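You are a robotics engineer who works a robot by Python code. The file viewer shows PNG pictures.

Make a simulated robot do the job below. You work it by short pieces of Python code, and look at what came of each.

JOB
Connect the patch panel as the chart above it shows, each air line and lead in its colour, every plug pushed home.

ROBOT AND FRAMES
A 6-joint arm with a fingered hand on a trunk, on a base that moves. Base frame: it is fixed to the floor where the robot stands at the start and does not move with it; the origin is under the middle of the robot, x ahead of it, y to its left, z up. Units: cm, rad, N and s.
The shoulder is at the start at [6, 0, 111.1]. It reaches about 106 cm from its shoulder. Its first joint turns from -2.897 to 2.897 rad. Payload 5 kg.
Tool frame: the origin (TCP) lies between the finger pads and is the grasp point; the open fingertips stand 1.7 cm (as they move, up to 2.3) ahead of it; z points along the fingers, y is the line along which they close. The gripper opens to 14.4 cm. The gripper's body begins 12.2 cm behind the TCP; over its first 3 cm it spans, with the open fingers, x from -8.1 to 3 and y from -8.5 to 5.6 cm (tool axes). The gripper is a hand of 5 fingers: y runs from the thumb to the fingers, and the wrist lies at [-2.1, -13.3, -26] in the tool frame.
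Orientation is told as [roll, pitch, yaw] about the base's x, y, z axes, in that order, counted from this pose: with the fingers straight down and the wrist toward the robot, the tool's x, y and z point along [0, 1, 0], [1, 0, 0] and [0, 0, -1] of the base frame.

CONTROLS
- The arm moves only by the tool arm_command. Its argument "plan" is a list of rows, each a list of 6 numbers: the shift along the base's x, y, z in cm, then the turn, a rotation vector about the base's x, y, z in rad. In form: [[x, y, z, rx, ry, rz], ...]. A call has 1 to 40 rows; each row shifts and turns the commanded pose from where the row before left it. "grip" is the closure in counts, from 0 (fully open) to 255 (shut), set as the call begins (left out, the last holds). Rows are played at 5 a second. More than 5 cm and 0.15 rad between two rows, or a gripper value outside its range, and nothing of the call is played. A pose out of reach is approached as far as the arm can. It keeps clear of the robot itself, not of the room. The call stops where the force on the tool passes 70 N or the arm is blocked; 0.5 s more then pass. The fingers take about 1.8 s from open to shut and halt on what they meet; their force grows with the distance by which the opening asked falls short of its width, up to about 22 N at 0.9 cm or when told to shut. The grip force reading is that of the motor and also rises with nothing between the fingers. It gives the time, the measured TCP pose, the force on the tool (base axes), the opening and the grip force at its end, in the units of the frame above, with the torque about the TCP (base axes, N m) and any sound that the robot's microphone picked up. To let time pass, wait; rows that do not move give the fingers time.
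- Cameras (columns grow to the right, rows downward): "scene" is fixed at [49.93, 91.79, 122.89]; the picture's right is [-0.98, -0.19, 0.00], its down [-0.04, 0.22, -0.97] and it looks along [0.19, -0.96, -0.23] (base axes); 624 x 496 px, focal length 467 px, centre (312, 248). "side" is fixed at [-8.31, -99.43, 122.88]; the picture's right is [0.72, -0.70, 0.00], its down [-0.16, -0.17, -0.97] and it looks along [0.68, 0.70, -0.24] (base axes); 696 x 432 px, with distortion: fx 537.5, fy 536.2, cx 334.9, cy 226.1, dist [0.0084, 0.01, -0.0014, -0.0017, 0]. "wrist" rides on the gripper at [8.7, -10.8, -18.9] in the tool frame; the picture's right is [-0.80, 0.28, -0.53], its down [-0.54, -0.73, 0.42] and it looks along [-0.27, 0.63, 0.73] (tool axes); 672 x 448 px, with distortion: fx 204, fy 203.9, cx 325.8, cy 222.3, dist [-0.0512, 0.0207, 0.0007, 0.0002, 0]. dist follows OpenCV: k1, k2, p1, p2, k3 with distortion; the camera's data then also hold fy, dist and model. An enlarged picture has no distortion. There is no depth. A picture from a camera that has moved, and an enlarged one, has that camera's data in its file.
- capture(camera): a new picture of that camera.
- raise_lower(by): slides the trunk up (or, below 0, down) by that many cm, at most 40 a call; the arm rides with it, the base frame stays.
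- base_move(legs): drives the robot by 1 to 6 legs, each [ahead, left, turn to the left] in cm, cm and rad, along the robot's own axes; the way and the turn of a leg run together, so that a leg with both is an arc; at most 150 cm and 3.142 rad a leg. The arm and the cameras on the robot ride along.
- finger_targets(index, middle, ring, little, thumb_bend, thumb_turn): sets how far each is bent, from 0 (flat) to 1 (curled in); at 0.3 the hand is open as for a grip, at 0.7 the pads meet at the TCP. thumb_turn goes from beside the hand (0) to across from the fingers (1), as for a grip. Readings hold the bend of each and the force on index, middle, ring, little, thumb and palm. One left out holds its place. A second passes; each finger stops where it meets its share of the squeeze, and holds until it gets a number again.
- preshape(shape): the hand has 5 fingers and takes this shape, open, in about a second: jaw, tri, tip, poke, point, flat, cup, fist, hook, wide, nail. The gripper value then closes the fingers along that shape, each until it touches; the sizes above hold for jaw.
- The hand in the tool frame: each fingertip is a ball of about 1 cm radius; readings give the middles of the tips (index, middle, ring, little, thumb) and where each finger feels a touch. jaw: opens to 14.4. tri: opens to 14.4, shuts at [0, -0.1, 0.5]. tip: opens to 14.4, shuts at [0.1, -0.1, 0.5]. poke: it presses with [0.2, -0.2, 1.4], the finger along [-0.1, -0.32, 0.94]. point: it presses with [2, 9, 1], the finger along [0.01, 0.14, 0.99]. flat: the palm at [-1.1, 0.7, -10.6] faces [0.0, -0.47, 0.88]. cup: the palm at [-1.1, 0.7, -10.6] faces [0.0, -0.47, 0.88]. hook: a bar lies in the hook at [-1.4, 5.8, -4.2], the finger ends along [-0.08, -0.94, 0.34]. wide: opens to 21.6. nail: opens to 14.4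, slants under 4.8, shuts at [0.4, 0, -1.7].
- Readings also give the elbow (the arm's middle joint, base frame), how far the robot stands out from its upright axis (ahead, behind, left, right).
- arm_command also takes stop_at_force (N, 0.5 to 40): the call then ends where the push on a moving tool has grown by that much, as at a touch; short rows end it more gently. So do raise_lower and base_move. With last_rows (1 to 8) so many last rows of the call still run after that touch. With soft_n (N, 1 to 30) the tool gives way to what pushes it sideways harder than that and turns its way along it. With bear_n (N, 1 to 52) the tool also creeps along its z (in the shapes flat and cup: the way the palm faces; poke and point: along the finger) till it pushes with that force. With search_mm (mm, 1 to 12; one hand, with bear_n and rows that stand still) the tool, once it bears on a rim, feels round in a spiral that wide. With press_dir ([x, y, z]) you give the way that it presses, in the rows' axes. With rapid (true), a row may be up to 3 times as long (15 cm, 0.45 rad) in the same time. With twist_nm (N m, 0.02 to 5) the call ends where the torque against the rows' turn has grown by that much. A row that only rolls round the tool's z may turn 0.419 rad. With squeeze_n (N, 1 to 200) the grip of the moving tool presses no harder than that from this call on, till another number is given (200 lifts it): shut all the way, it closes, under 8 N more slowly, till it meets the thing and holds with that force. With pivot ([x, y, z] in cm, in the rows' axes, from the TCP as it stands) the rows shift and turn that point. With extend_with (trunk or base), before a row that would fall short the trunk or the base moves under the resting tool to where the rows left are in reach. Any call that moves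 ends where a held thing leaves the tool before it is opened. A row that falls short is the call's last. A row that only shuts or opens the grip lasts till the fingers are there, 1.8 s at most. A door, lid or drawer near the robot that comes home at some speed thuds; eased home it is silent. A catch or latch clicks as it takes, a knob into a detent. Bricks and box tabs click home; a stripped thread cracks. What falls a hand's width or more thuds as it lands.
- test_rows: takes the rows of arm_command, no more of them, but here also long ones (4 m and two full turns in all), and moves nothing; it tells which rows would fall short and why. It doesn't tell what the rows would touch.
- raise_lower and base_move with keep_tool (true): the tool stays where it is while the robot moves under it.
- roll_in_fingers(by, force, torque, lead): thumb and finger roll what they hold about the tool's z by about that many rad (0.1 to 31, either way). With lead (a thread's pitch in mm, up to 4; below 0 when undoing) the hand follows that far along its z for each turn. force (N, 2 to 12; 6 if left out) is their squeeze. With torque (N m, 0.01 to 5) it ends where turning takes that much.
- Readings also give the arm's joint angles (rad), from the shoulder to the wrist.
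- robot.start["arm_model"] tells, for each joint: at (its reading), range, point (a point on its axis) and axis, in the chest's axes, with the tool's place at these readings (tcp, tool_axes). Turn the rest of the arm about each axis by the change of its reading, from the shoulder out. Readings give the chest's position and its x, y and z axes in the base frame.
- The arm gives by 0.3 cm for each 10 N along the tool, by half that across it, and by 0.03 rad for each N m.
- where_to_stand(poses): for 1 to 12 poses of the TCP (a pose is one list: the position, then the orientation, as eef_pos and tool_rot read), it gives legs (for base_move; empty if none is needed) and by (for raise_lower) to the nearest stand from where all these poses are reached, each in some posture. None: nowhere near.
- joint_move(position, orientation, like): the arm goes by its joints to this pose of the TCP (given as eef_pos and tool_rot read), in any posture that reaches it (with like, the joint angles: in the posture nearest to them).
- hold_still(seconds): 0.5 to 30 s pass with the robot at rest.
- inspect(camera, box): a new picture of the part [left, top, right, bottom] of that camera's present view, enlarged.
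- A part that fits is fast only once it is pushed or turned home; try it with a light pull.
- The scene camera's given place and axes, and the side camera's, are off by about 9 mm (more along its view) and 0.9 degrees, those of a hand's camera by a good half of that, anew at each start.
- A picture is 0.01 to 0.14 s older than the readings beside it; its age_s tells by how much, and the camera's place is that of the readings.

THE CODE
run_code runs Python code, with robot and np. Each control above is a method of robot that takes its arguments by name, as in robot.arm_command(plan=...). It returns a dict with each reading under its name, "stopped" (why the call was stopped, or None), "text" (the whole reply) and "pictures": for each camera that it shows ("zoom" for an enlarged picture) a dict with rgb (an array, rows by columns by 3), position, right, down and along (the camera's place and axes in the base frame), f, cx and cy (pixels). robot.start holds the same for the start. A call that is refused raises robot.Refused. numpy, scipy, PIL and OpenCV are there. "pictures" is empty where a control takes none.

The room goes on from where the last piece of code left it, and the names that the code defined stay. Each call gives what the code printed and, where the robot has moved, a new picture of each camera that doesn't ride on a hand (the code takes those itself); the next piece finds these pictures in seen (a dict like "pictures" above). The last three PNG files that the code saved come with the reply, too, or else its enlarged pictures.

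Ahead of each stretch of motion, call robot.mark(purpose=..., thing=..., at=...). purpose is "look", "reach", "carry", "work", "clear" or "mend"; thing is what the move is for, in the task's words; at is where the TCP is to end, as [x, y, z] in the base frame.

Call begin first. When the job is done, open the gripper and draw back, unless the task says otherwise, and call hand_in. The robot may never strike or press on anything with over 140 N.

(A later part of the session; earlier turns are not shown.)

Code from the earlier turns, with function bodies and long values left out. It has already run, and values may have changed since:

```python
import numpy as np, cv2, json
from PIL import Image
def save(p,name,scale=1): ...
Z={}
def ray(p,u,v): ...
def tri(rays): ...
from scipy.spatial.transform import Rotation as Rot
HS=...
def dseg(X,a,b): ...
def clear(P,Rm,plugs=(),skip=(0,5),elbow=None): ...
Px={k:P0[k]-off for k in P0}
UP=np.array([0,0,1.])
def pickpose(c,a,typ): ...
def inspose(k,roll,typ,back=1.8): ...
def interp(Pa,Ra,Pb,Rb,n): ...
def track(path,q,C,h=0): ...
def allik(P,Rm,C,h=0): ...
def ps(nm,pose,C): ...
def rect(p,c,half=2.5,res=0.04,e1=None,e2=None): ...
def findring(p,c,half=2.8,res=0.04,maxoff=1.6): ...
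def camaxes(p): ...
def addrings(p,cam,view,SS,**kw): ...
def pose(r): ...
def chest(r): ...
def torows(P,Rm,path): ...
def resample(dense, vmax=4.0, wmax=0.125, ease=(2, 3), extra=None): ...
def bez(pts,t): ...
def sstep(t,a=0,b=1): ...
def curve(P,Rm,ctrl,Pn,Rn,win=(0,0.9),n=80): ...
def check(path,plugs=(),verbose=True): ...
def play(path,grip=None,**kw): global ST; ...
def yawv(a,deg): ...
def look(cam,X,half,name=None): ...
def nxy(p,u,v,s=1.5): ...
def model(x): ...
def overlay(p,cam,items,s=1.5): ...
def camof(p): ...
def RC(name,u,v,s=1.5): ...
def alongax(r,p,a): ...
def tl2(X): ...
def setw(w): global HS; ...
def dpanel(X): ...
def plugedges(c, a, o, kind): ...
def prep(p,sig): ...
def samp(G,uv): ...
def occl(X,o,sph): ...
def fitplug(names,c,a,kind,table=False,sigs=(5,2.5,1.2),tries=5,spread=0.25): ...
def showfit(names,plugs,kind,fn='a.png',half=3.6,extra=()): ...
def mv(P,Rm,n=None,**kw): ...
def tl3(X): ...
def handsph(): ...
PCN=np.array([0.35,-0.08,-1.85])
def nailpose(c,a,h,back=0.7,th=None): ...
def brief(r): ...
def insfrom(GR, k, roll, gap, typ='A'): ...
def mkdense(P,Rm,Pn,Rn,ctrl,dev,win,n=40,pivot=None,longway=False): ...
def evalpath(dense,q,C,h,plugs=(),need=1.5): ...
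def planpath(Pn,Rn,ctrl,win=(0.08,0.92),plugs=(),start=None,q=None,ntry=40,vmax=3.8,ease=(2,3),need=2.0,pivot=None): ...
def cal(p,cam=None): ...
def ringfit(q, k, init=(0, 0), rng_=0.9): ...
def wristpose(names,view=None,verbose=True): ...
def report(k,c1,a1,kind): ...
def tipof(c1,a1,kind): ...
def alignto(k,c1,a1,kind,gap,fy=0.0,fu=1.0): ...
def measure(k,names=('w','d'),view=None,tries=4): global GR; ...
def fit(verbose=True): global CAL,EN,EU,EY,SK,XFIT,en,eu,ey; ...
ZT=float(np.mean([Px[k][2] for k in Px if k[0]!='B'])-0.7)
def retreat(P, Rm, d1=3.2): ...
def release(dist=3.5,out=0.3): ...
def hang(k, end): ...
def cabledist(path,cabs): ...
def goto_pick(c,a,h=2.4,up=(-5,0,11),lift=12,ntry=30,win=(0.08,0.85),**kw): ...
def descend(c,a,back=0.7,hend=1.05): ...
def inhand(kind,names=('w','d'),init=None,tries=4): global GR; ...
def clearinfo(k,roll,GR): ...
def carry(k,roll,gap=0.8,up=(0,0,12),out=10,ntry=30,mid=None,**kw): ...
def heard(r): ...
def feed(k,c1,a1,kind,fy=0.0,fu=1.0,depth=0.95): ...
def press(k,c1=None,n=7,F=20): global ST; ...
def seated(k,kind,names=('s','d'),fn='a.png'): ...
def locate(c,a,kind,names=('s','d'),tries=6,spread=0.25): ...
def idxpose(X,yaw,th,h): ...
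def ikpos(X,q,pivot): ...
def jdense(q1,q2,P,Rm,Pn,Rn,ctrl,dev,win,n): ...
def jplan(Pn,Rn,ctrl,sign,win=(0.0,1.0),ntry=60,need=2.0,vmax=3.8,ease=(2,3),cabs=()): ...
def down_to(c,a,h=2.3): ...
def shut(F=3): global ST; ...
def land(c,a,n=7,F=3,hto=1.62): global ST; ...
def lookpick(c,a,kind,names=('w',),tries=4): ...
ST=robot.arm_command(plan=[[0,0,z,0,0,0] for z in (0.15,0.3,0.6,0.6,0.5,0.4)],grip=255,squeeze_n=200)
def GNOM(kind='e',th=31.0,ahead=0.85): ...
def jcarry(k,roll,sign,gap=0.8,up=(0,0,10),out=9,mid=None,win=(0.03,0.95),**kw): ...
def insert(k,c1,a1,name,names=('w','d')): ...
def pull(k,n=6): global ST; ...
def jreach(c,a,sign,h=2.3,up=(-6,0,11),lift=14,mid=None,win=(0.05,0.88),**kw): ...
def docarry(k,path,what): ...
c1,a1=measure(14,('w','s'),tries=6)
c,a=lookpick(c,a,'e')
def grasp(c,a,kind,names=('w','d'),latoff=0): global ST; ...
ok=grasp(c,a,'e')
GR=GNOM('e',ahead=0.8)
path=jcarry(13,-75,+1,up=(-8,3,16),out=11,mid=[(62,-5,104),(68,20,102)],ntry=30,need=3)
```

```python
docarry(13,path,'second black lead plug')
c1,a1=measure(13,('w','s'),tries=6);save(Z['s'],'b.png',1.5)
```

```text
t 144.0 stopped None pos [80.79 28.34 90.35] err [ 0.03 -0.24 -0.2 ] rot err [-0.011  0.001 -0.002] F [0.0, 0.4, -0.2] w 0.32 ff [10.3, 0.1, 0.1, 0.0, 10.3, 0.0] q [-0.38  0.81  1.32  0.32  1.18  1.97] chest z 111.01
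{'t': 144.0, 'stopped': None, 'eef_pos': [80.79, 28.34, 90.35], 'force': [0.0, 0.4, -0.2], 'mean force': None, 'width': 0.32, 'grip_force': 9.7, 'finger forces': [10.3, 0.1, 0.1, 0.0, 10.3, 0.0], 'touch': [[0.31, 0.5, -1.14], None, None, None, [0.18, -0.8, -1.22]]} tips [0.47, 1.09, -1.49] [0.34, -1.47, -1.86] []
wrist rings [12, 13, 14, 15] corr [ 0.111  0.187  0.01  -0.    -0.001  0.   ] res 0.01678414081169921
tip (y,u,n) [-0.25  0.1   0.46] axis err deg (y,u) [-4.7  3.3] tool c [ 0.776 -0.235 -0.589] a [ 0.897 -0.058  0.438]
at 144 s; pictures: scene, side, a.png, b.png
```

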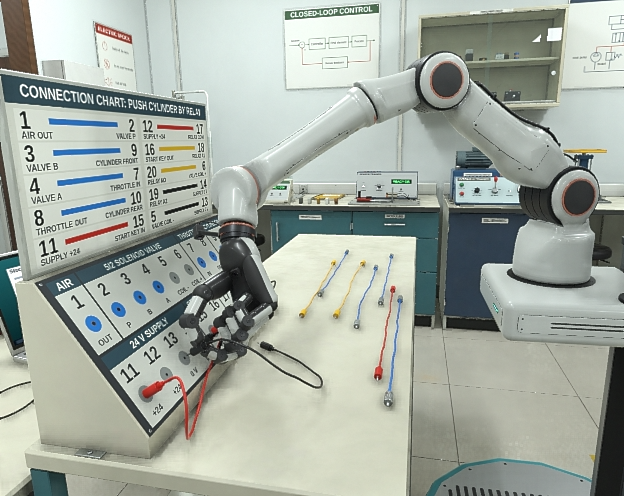

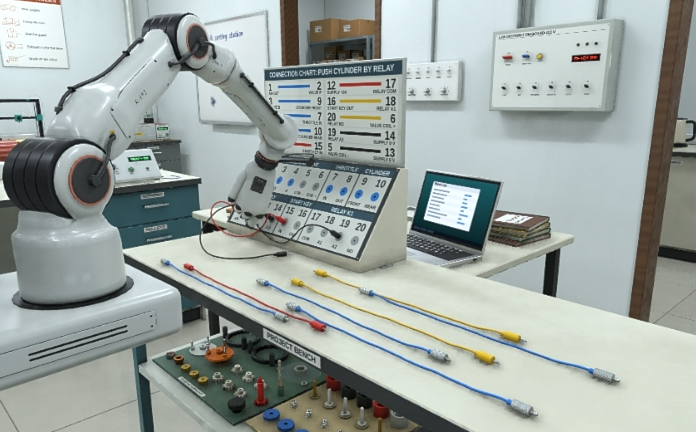

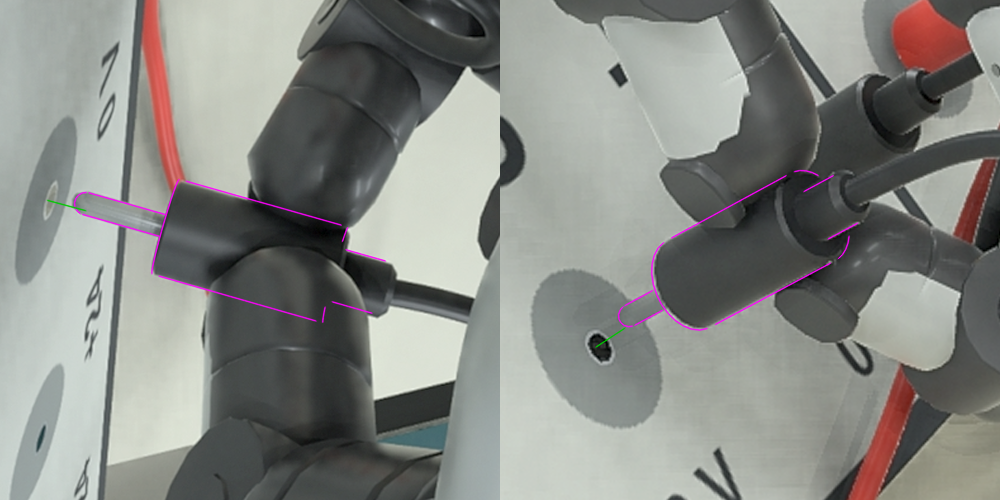

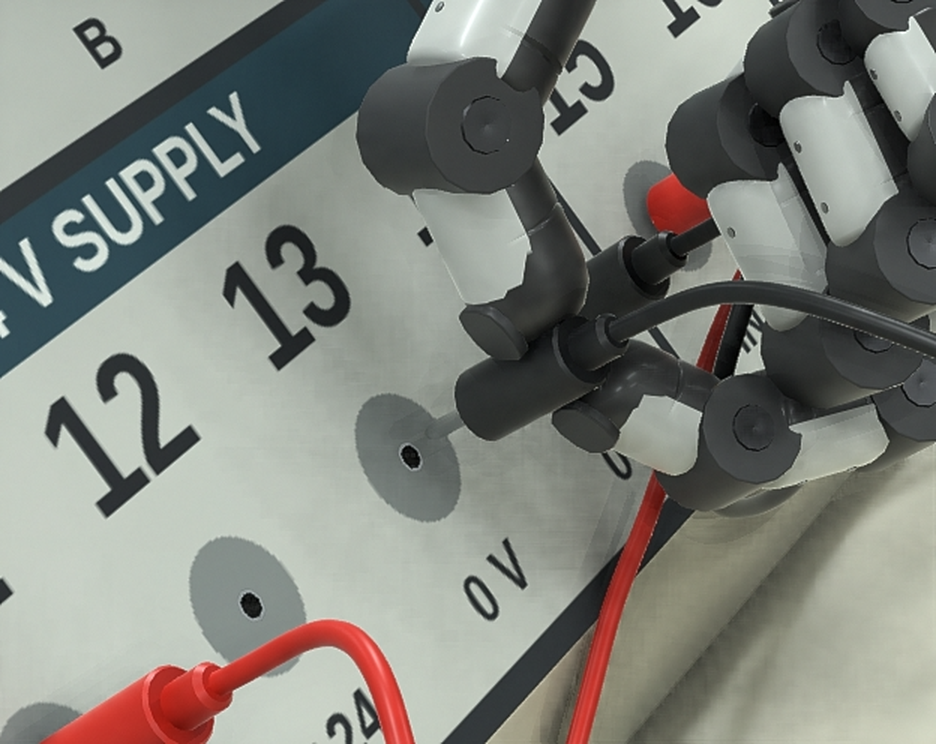

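```python
ok=insert(13,c1,a1,'K2b',('w','s'));print(ok)
X=tri([ray(cal(robot.start['pictures']['scene']),266,346),ray(cal(robot.start['pictures']['side']),281,254)]);print(X)
save(look('scene',X[0]+[-3,5,0],9,'s2_'),'b.png',1.5);save(look('side',X[0]+[-3,5,0],11,'d2_'),'c.png',1.5)
```

```text
t 146.4 stopped stopped in row 9: the force on the tool changed by as much as was asked; the commanded pose now lies on the row's line, as far along as the tool got pos [81.58 28.54 89.77] err [-0.38  0.16  0.15] rot err [ 0.004 -0.002  0.001] F [1.0, -0.8, -1.2] w 0.23 ff [17.1, 0.0, 0.1, 0.1, 16.8, 0.0] q [-0.37  0.87  1.22  0.29  1.27  1.97] chest z 111.0
depth by arm 0.55 F -1.5 [-0.02, 0.01, 0.02] []
press: F 18.0 moved -0.70 M [-0.2, 0.07, -0.36] ff [24.8, 0.1, 0.0, 0.0, 21.4, 0.1] stopped None []
press: F 22.7 moved -0.22 M [-0.28, 0.04, -0.46] ff [25.7, 0.1, 0.1, 0.0, 22.3, 0.0] stopped None []
NO SNAP
False
(array([75.894,  8.482, 82.721]), [0.05696647184741943, 0.05696647184741972])
at 149 s; pictures: scene, side, b.png, c.png
```

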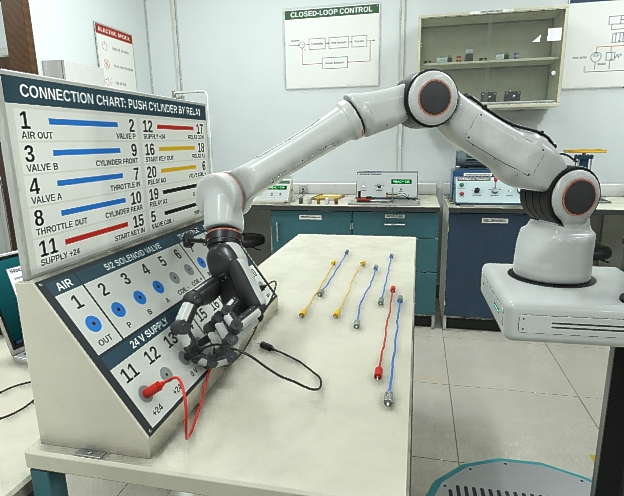

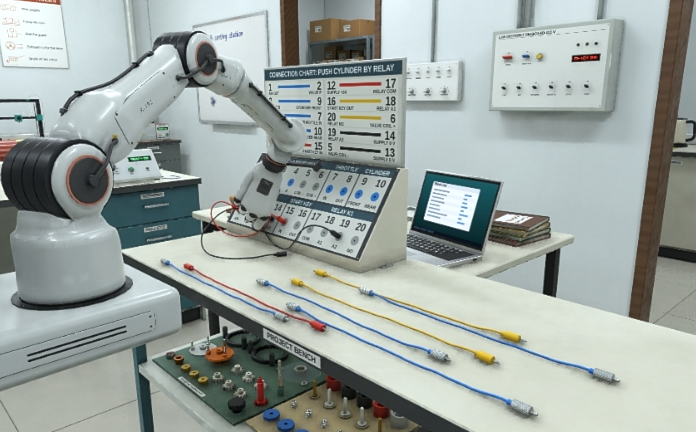

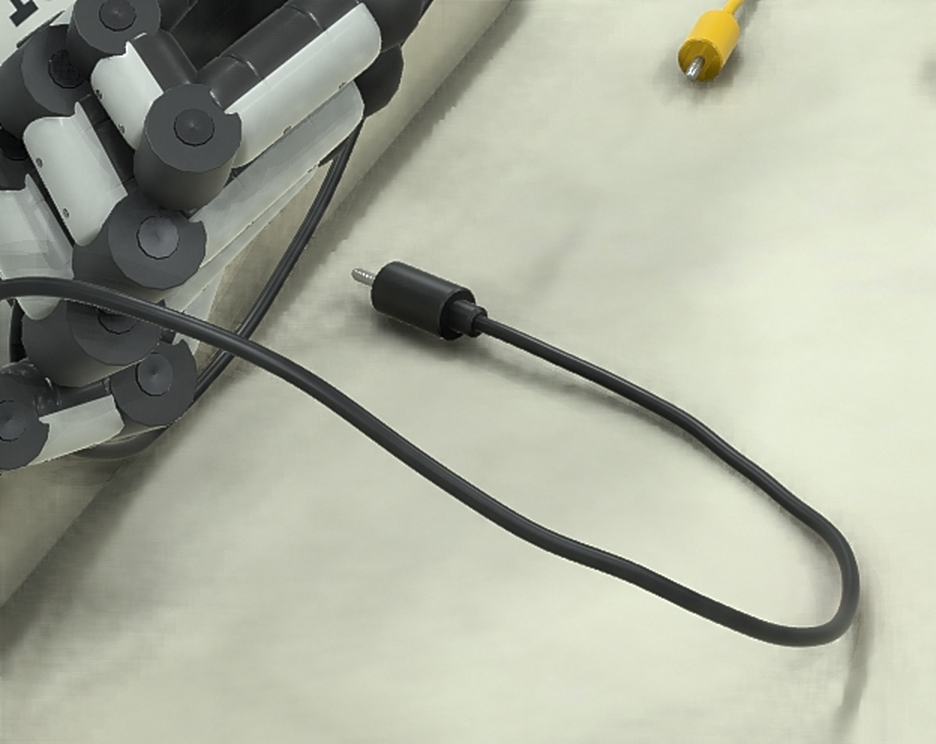

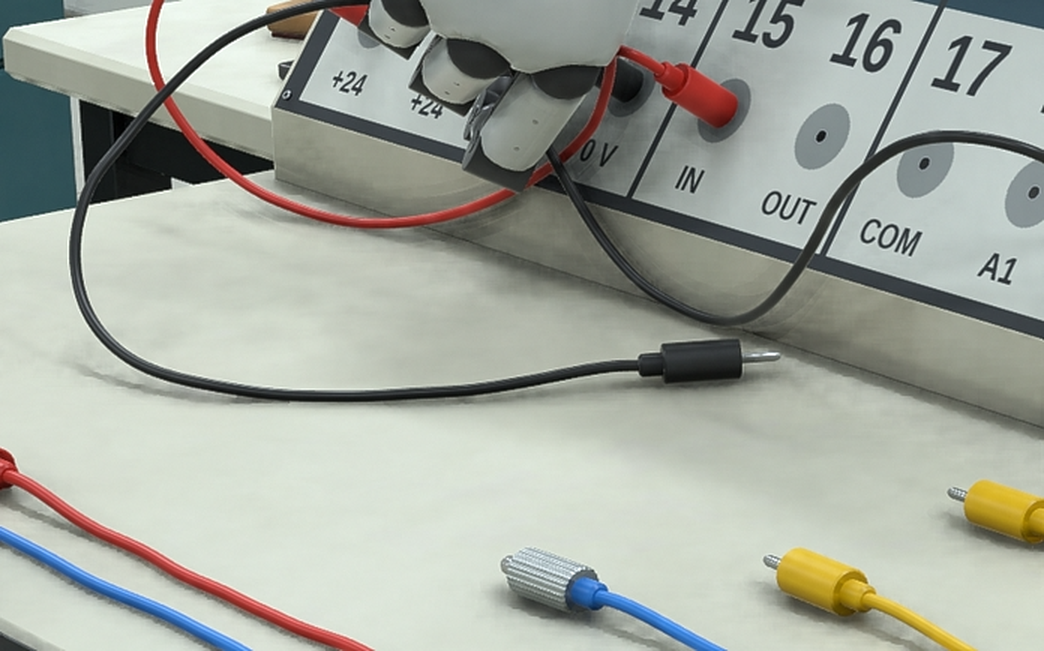

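```python
brief(ST)
c1,a1=measure(13,('w','s'),tries=5);save(Z['s'],'b.png',1.5);save(Z['w'],'c.png',1.5)
```

```text
{'t': 149.3, 'stopped': None, 'eef_pos': [82.33, 28.49, 89.24], 'force': [-20.1, -1.6, 11.0], 'mean force': [-17.54, -1.91, 10.02], 'width': 0.33, 'grip_force': 22.0, 'finger forces': [25.7, 0.1, 0.1, 0.0, 22.3, 0.0], 'touch': [[0.65, 0.52, -0.83], None, None, None, [-0.03, -0.58, -1.1]]} tips [0.8, 1.17, -1.35] [-0.21, -1.3, -1.94] []
wrist rings [13, 14, 15] corr [ 0.078  0.139  0.032  0.    -0.    -0.001] res 0.009521197913064272
tip (y,u,n) [-0.5  -0.37 -1.57] axis err deg (y,u) [-13.2   9.2] tool c [ 0.936  0.421 -0.354] a [ 0.948 -0.179  0.264]
at 149 s; pictures: a.png, b.png, c.png
```

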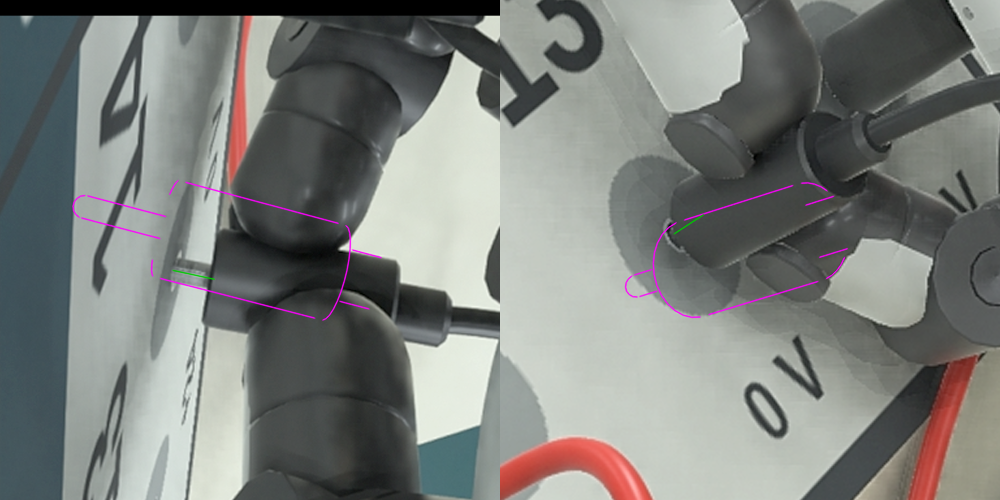

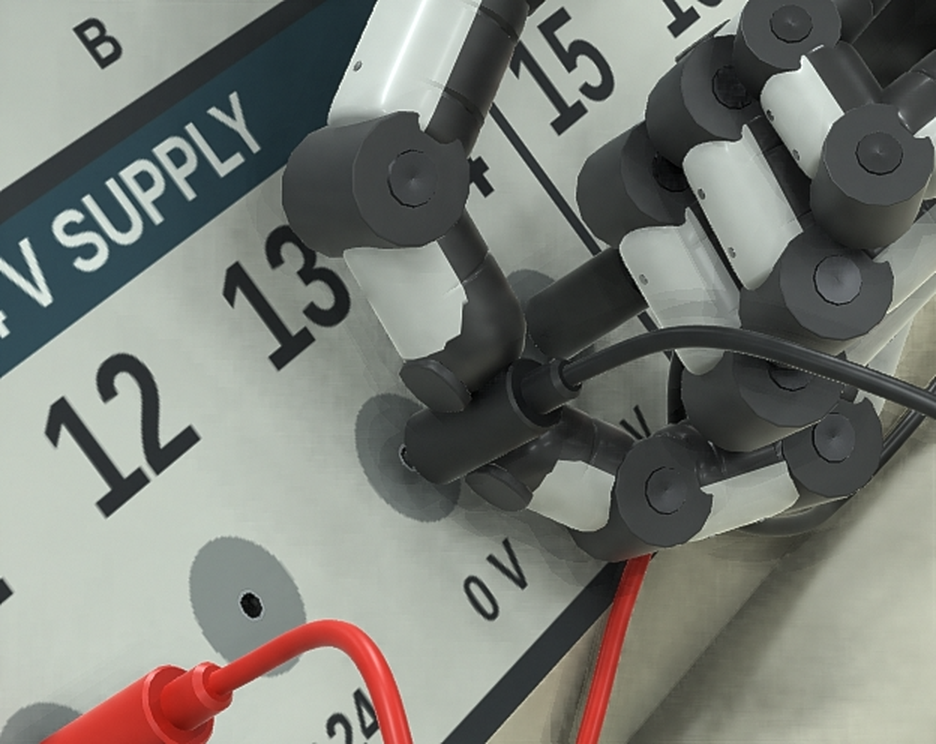

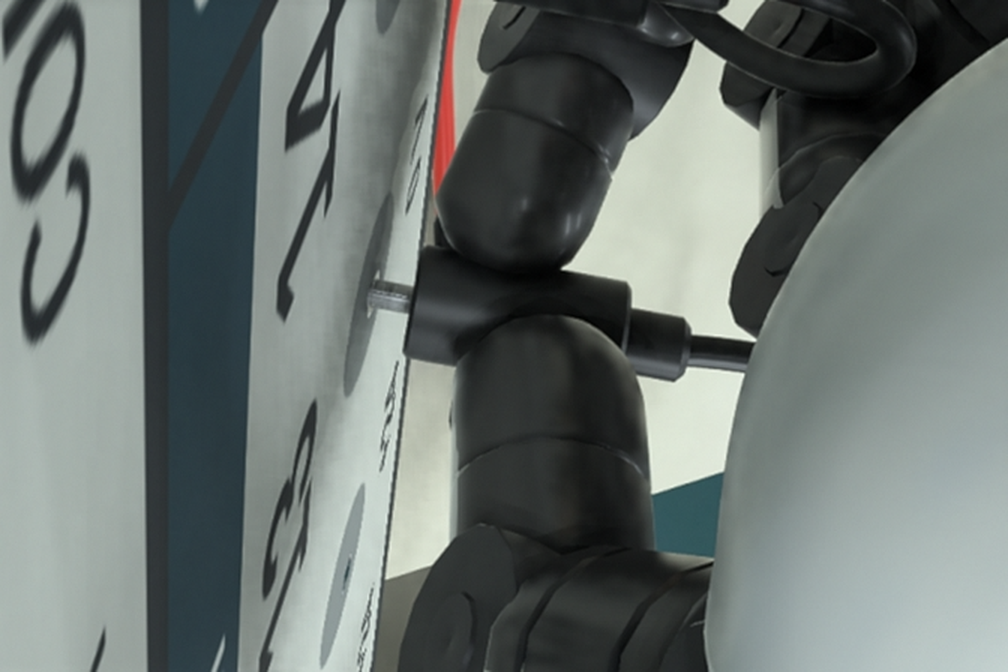

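```python
robot.mark(purpose='mend',thing='black lead plug in socket 13',at=[float(x) for x in pose(ST)[0]+EN*0.4])
ST=robot.arm_command(plan=[[0]*6]*5,bear_n=2,press_dir=[float(x) for x in -EN]);brief(ST);print(ST['moment'])
P,Rm=pose(ST);GR=dict(c=Rm.T@(SK[13]+EN*1.85-P),a=Rm.T@(-EN),kind='e')
c1,a1=measure(13,('w','s'),tries=8);d=c1-SK[13];print('centre',d@EY,d@EU,d@EN);save(Z['s'],'b.png',1.5);save(Z['w'],'c.png',1.5)
```

```text
{'t': 150.6, 'stopped': None, 'eef_pos': [82.25, 28.6, 89.26], 'force': [-3.4, -1.3, 1.0], 'mean force': [-8.45, -0.99, 3.78], 'width': 0.25, 'grip_force': 21.8, 'finger forces': [23.4, 0.0, 0.0, 0.1, 20.5, 0.1], 'touch': [[0.84, 0.6, -0.82], None, None, None, [0.05, -0.6, -1.07]]} tips [0.8, 1.17, -1.35] [-0.08, -1.37, -1.88] []
[-0.15, 0.08, -0.23]
wrist rings [13, 14, 15] corr [ 0.065  0.102  0.174  0.001  0.    -0.001] res 0.01498565373472105
tip (y,u,n) [ 0.25 -0.23 -0.81] axis err deg (y,u) [1.7 0.2] tool c [ 0.328 -0.071 -0.942] a [ 0.839 -0.091  0.536]
centre 0.16647138792478688 -0.23360649177291135 1.824428961962404
at 151 s; pictures: scene, side, a.png, b.png, c.png
```

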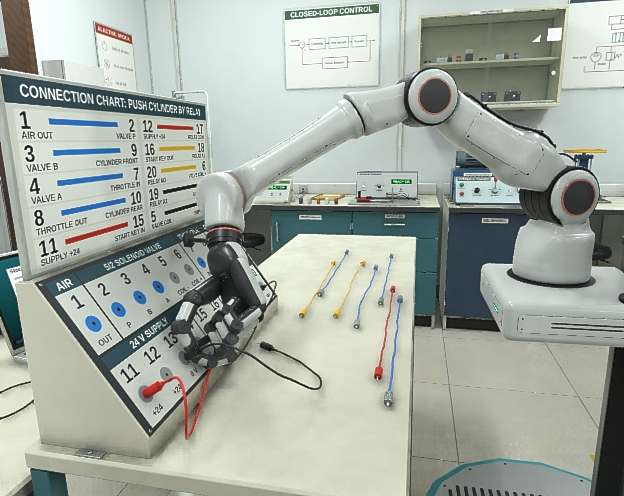

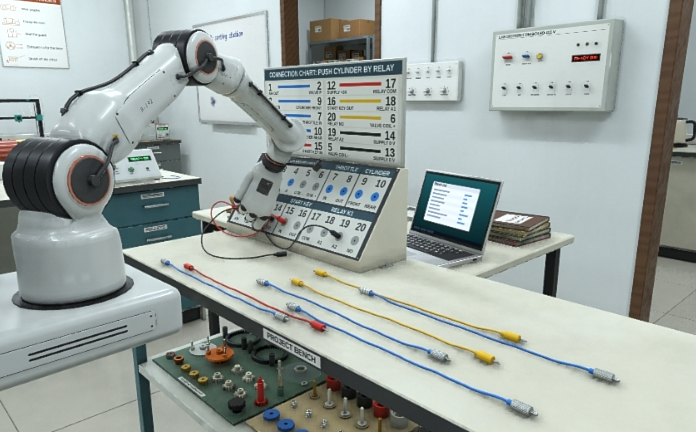

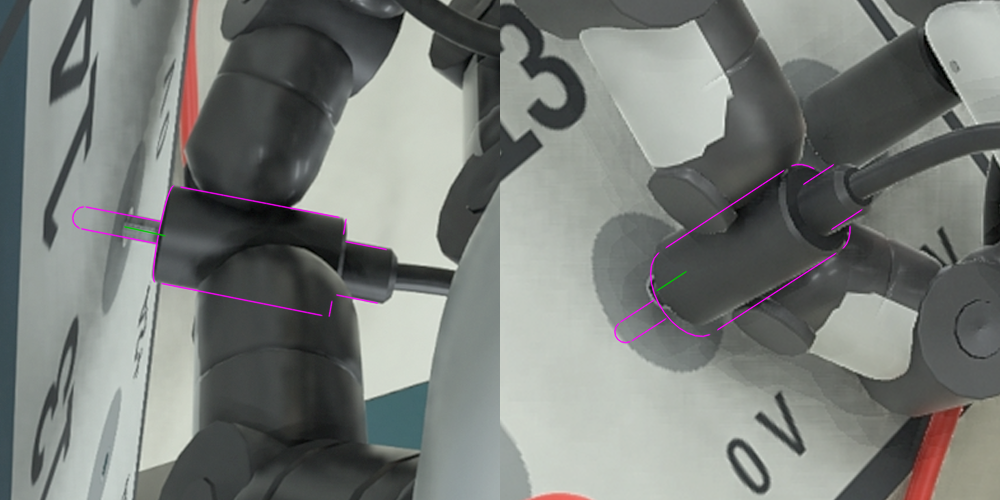

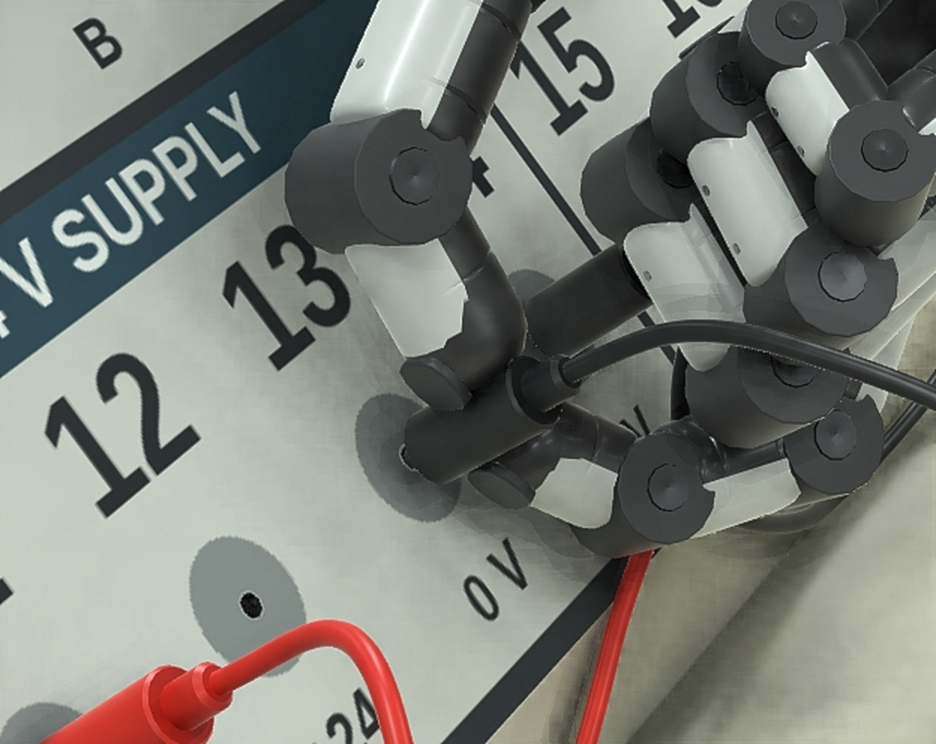

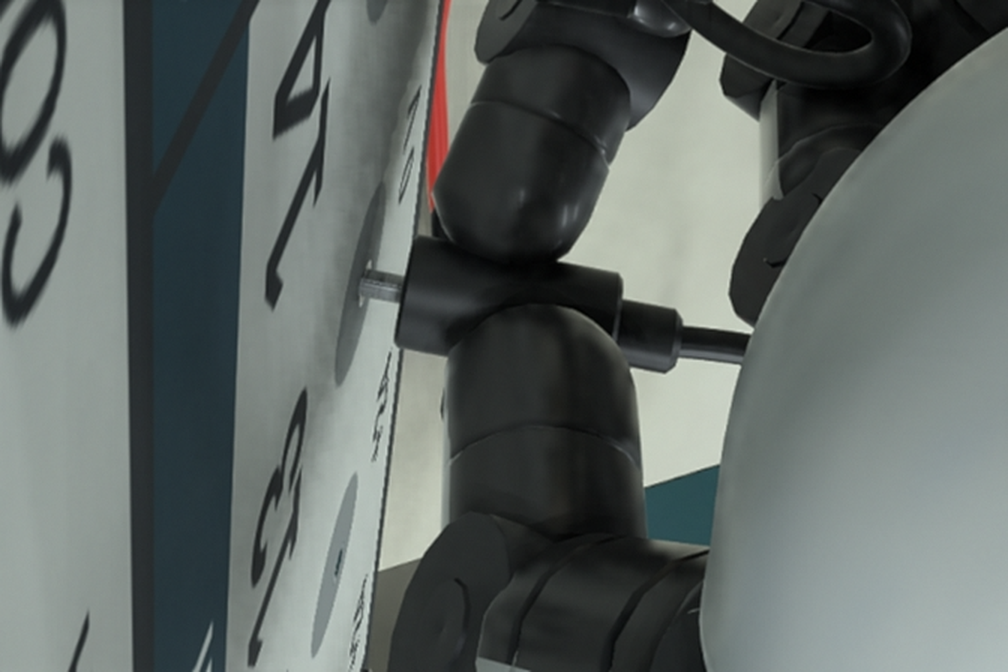

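```python
print(ST['fingertips'],ST['bend'])
save(look('wrist',SK[14]+EN*4.5,4.5,'w2_'),'a.png',1.5);save(look('side',SK[14]+EN*4,4.5,'d2_'),'b.png',1.5)
save(robot.capture(camera='wrist')['pictures']['wrist'],'c.png',1.5)
P,Rm=pose(ST);X=P+HS[:,:3]@Rm.T
for i in (0,1,2,3,5,6,7,8,10,11,12,13,14): d=X[i]-SK[13];print(i,np.array([d@EY,d@EU,d@EN]).round(1),HS[i,3])
```

```text
[[0.8, 1.17, -1.35], [-1.2, -0.25, -8.41], [-3.55, -0.54, -9.35], [-5.25, -0.8, -9.94], [-0.08, -1.37, -1.88]] [0.74, 1.0, 1.0, 1.0, 0.54, 1.0]
0 [-0.7 -1.1  2.3] 0.9
1 [-1.9 -3.5  2.6] 1.15
2 [-4.9 -5.   4.1] 1.25
3 [-7.3 -3.7  5.4] 1.3
5 [-0.4  1.1  2.3] 0.95
6 [0.1 4.4 2.4] 1.35
7 [-3.7  6.7  4.7] 1.6
8 [-6.1  6.5  6.1] 2.2
10 [-3.1 -3.5  5.6] 1.25
11 [-2.1 -0.2  5.2] 1.2
12 [-2.1 -2.8  7.8] 1.25
13 [-1.7  0.6  7.6] 1.2
14 [-1.8 -1.2  7.7] 1.1
at 151 s; pictures: a.png, b.png, c.png
```

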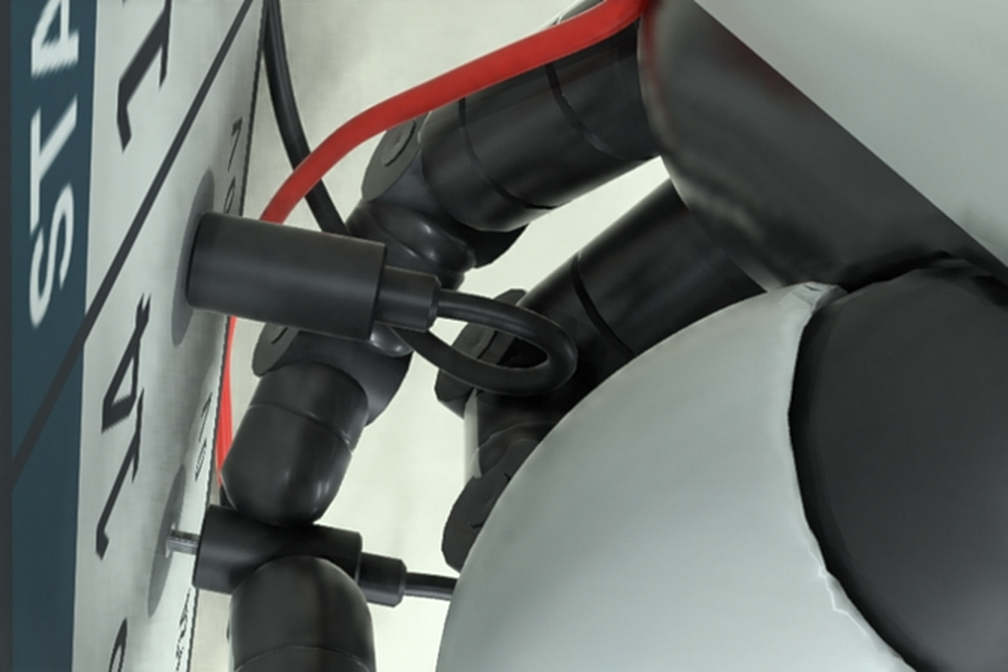

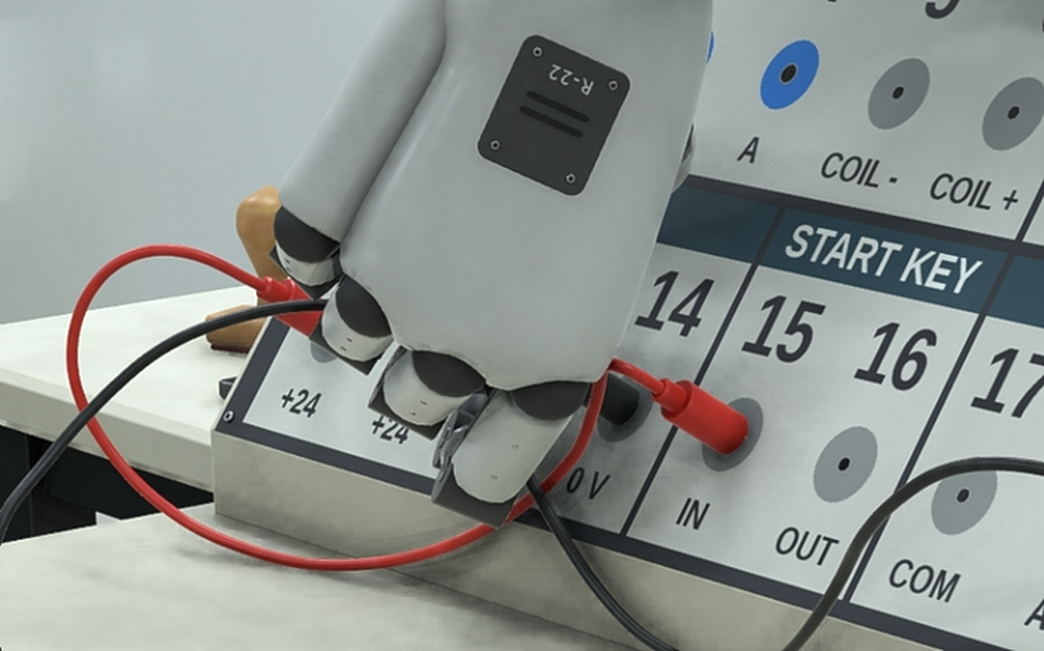

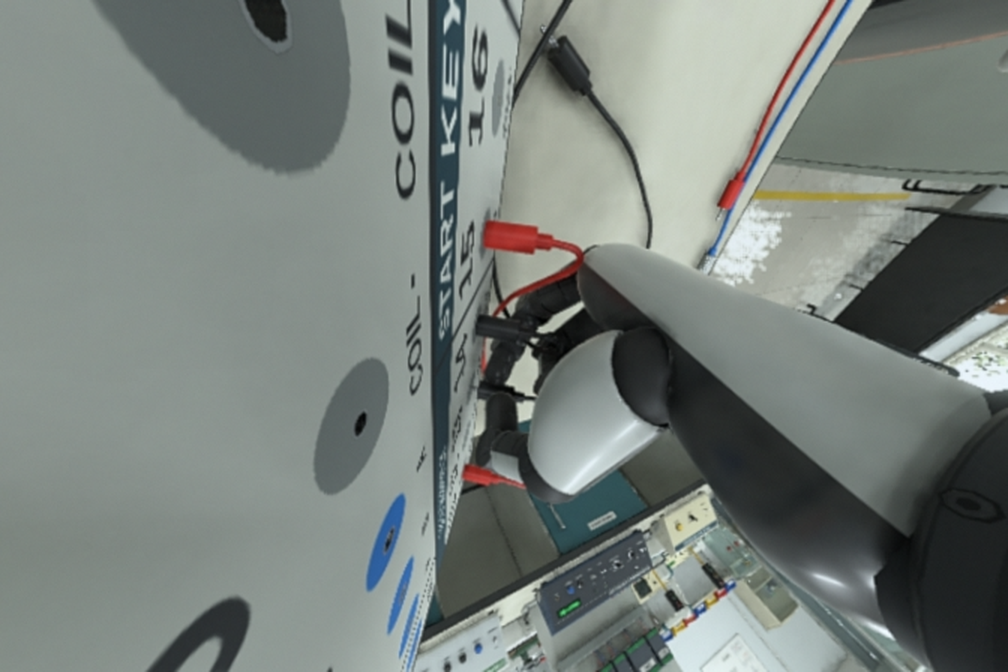

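```python
P,Rm=pose(ST)
Pn=SK[13]+EN*1.83-Rm@np.array([0.78,-0.12,-0.78]);d=Pn-P;print(np.array([d@EY,d@EU,d@EN]))
play([(P,Rm),(P,Rm),(P+d*0.5,Rm),(Pn,Rm)],grip=222);brief(ST)
GR=dict(c=Rm.T@(SK[13]+EN*1.85-Pn),a=Rm.T@(-EN),kind='e')
c1,a1=measure(13,('w','s'),tries=6);d=c1-SK[13];print('centre',d@EY,d@EU,d@EN,ST['moment']);save(Z['s'],'b.png',1.5)
```

```text
[-0.079  0.2    0.479]
t 152.7 stopped None pos [82.02 28.52 89.69] err [ 0.05 -0.01 -0.01] rot err [ 0.006 -0.005  0.003] F [0.3, -1.2, -0.3] w 1.97 ff [0.1, 0.1, 0.0, 0.0, 0.0, 0.1] q [-0.37  0.88  1.21  0.29  1.27  1.98] chest z 111.12
{'t': 152.7, 'stopped': None, 'eef_pos': [82.02, 28.52, 89.69], 'force': [0.3, -1.2, -0.3], 'mean force': None, 'width': 1.97, 'grip_force': 0.0, 'finger forces': [0.1, 0.1, 0.0, 0.0, 0.0, 0.1], 'touch': None} tips [0.44, 2.07, -1.63] [0.24, -2.14, -1.7] []
wrist rings [12, 13, 14, 15] corr [ 0.039 -0.005  0.156  0.     0.    -0.001] res 0.013366147530357142
tip (y,u,n) [ 0.06 -0.07 -0.82] axis err deg (y,u) [-0.7  0.2] tool c [ 0.685 -0.045 -0.695] a [ 0.864 -0.075  0.498]
centre 0.09289225544592838 -0.08074391107456798 1.8247310809603232 [0.03, -0.01, 0.0]
at 153 s; pictures: scene, side, a.png, b.png
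```

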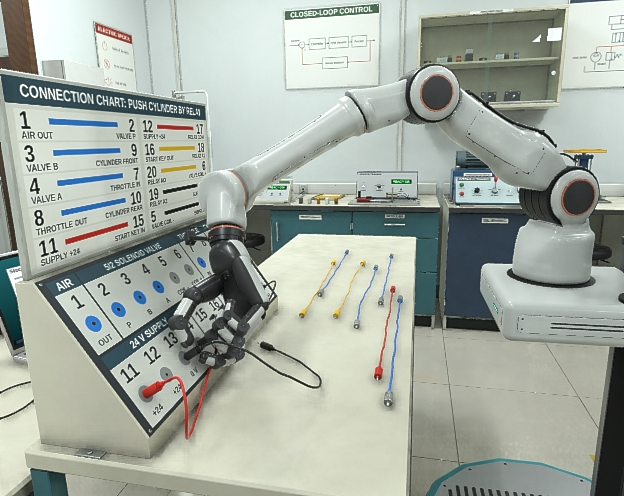

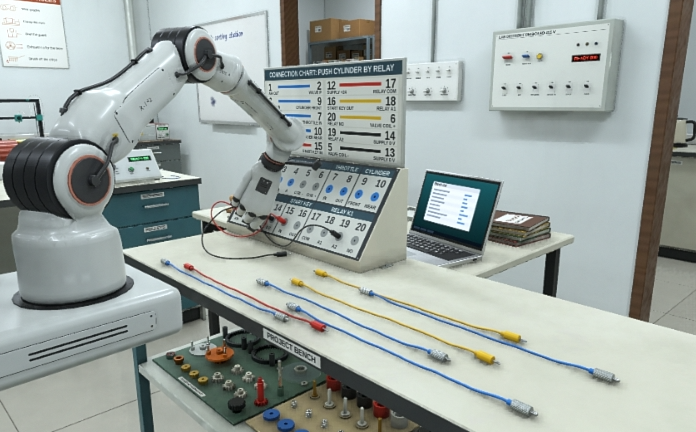

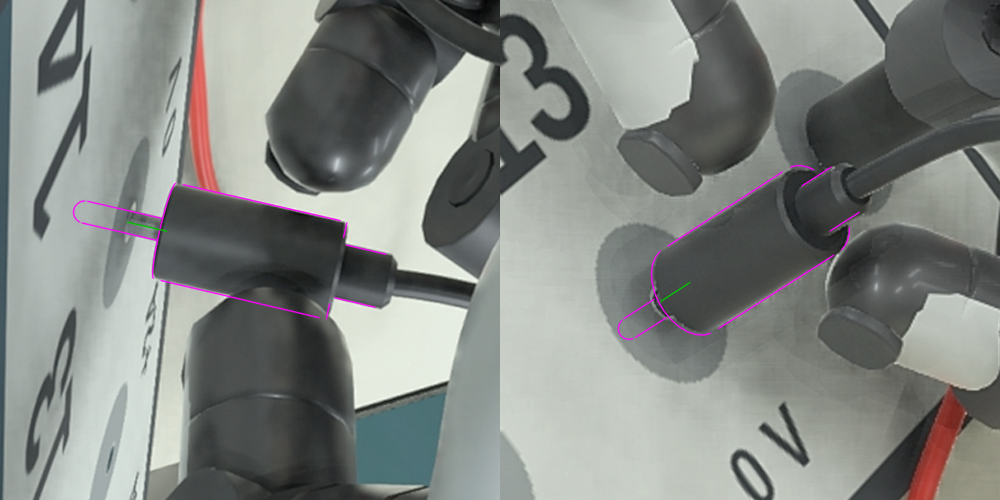

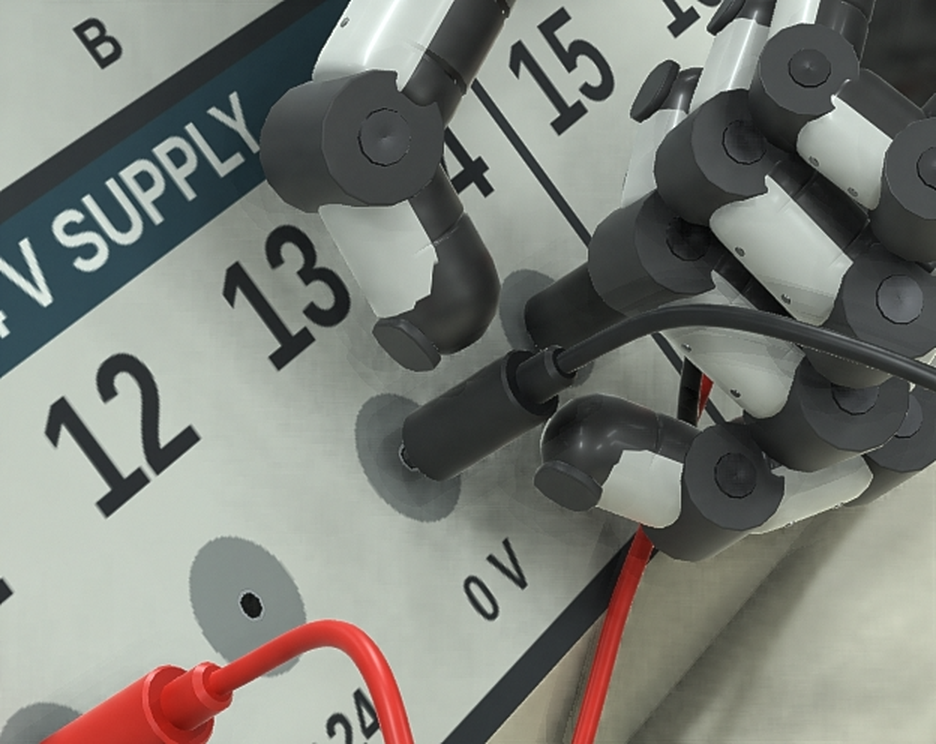

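```python
P,Rm=pose(ST);t=np.radians(30.5);at=np.array([np.cos(t),-0.015,np.sin(t)]);at/=np.linalg.norm(at)
dR=Rot.from_rotvec(np.cross(Rm@at,-EN)).as_matrix();Rn=dR@Rm
Pn=SK[13]+EN*1.825-Rn@np.array([0.74,-0.12,-0.76]);d=Pn-P;print(np.array([d@EY,d@EU,d@EN]),clear(Pn-EN*0.95,Rn))
play(interp(P,Rm,Pn,Rn,2))
ST=robot.arm_command(plan=[[0]*6]*4,grip=255,squeeze_n=200);brief(ST);print(ST['moment'])
robot.mark(purpose='work',thing='black lead plug into socket 13',at=[float(x) for x in Pn-EN*0.7])
hd=press(13,n=7);brief(ST)
GR=dict(c=np.array([0.45,-0.1,-0.9]),a=at,kind='e')
c1,a1=measure(13,('w','s'),tries=4);save(Z['s'],'b.png',1.5)
```

```text
[-0.034 -0.026  0.017] (np.float64(3.0191922426726165), np.float64(0.5683172106486929), np.float64(99.0))
t 153.6 stopped None pos [81.91 28.53 89.71] err [-0.08  0.04  0.03] rot err [0.002 0.003 0.   ] F [-0.5, 0.0, 0.0] w 1.97 ff [0.0, 0.0, 0.0, 0.0, 0.0, 0.1] q [-0.37  0.85  1.26  0.33  1.2   1.94] chest z 111.12
{'t': 155.3, 'stopped': None, 'eef_pos': [81.86, 28.49, 89.7], 'force': [-1.6, -1.0, 0.0], 'mean force': [-0.72, 0.01, -0.02], 'width': 0.53, 'grip_force': 13.2, 'finger forces': [9.2, 0.1, 0.0, 0.0, 7.7, 0.0], 'touch': [[0.26, 0.62, -0.98], None, None, None, [0.01, -0.62, -1.12]]} tips [0.47, 1.3, -1.52] [0.32, -1.41, -1.78] []
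[-0.03, 0.03, -0.05]
press: F 17.0 moved -0.44 M [-0.21, 0.0, -0.34] ff [25.0, 0.0, 0.0, 0.1, 20.9, 0.0] stopped None []
{'t': 157.0, 'stopped': None, 'eef_pos': [82.28, 28.41, 89.54], 'force': [-15.3, -0.2, 7.9], 'mean force': [-11.22, -0.74, 5.27], 'width': 0.52, 'grip_force': 21.5, 'finger forces': [25.0, 0.0, 0.0, 0.1, 20.9, 0.0], 'touch': [[0.04, 0.57, -0.84], None, None, None, [-0.08, -0.69, -1.0]]} tips [0.37, 1.3, -1.42] [0.08, -1.51, -1.79] []
wrist rings [12, 13, 14, 15] corr [-0.007  0.102  0.083  0.     0.     0.001] res 0.014557599356774253
tip (y,u,n) [ 0.1  -0.12 -0.94] axis err deg (y,u) [-0.9 -1.4] tool c [ 0.46  -0.064 -0.662] a [0.863 0.003 0.505]
at 157 s; pictures: scene, side, a.png, b.png
```

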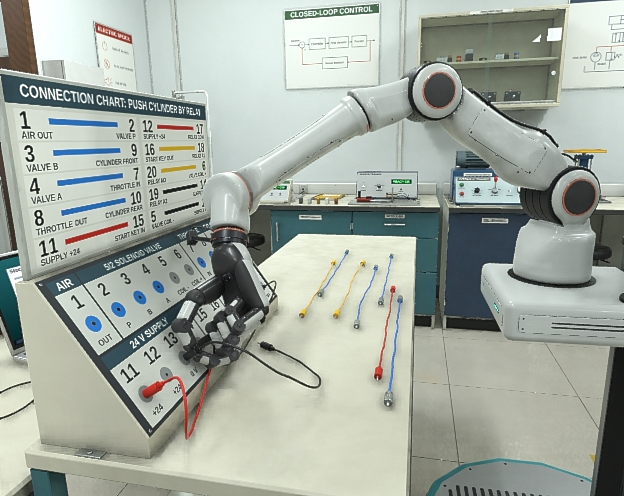

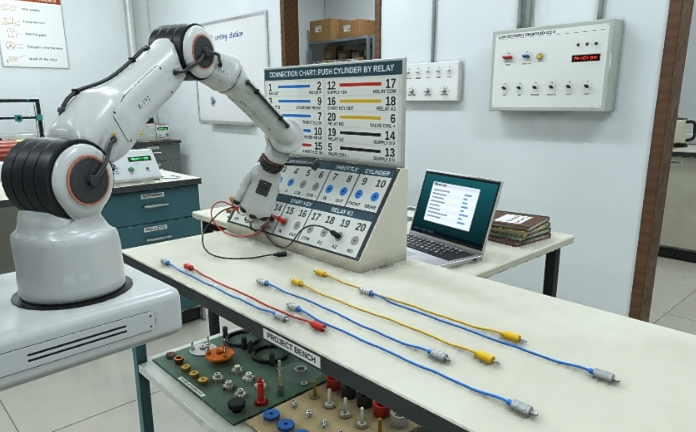

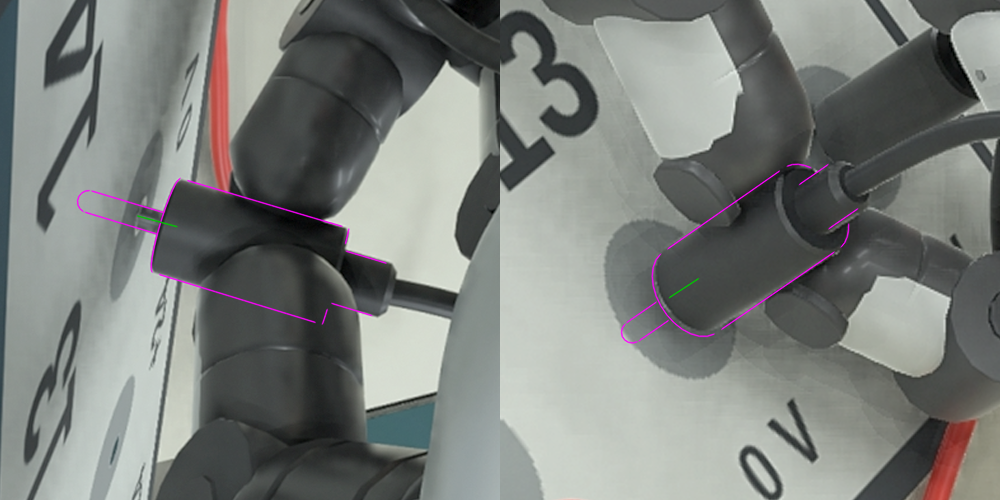

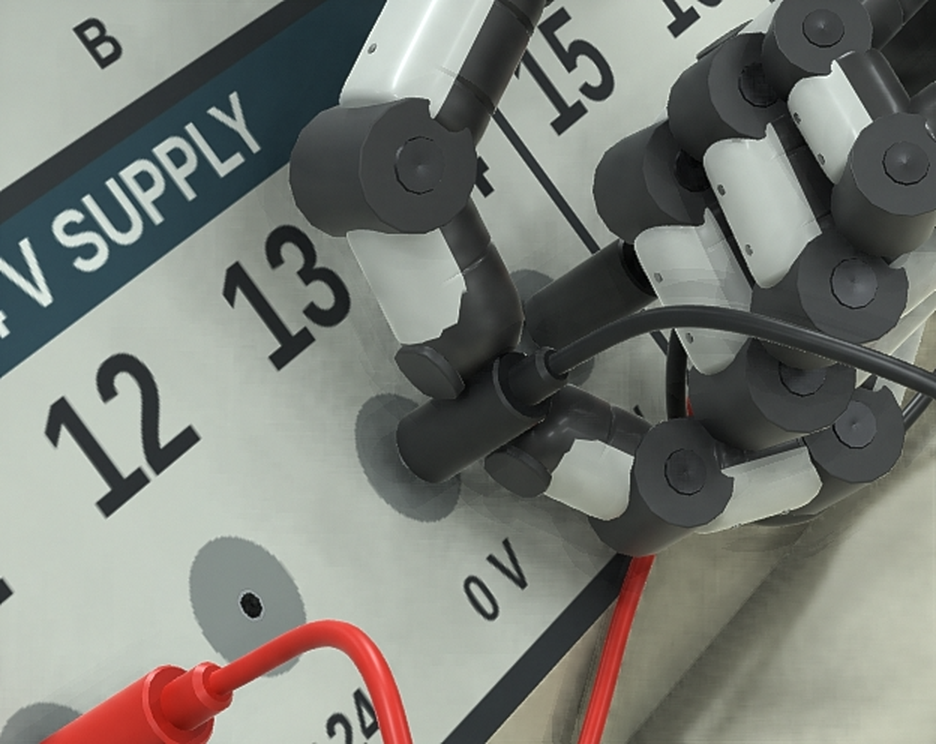

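```python
import inspect as _i
robot.mark(purpose='work',thing='black plug into socket 13',at=[float(x) for x in pose(ST)[0]-EN*0.4])
hd=press(13,n=6,F=25)
print(ST['eef_pos'],ST['force'],ST['fingertips'])
look('wrist',SK[13]+EN*2,4,'w');look('scene',SK[13]+EN*2,4,'s')
P,Rm=pose(ST)
c1,a1,s=fitplug(['w','s'],P+Rm@GR['c'],Rm@GR['a'],'e',tries=3,spread=0.2);report(13,c1,a1,'e')
showfit(['w','s'],[(c1,a1)],'e',extra=[[SK[13],SK[13]+EN*0.6]],half=3.6)
```

```text
press: F 22.5 moved -0.43 M [-0.38, 0.02, -0.51] ff [26.0, 0.0, 0.1, 0.0, 21.3, 0.1] stopped None ['heard: snap']
[82.61, 28.54, 89.25] [-20.1, -1.7, 10.7] [[0.37, 1.3, -1.42], [-1.19, -0.32, -8.35], [-3.56, -0.6, -9.27], [-5.22, -0.82, -10.02], [0.01, -1.51, -1.78]]
tip (y,u,n) [-0.21 -0.14 -1.31] axis err deg (y,u) [-1.5 -1. ] tool c [ 0.629  0.032 -1.032] a [ 0.866 -0.001  0.501]
at 158 s; pictures: scene, side, a.png
```

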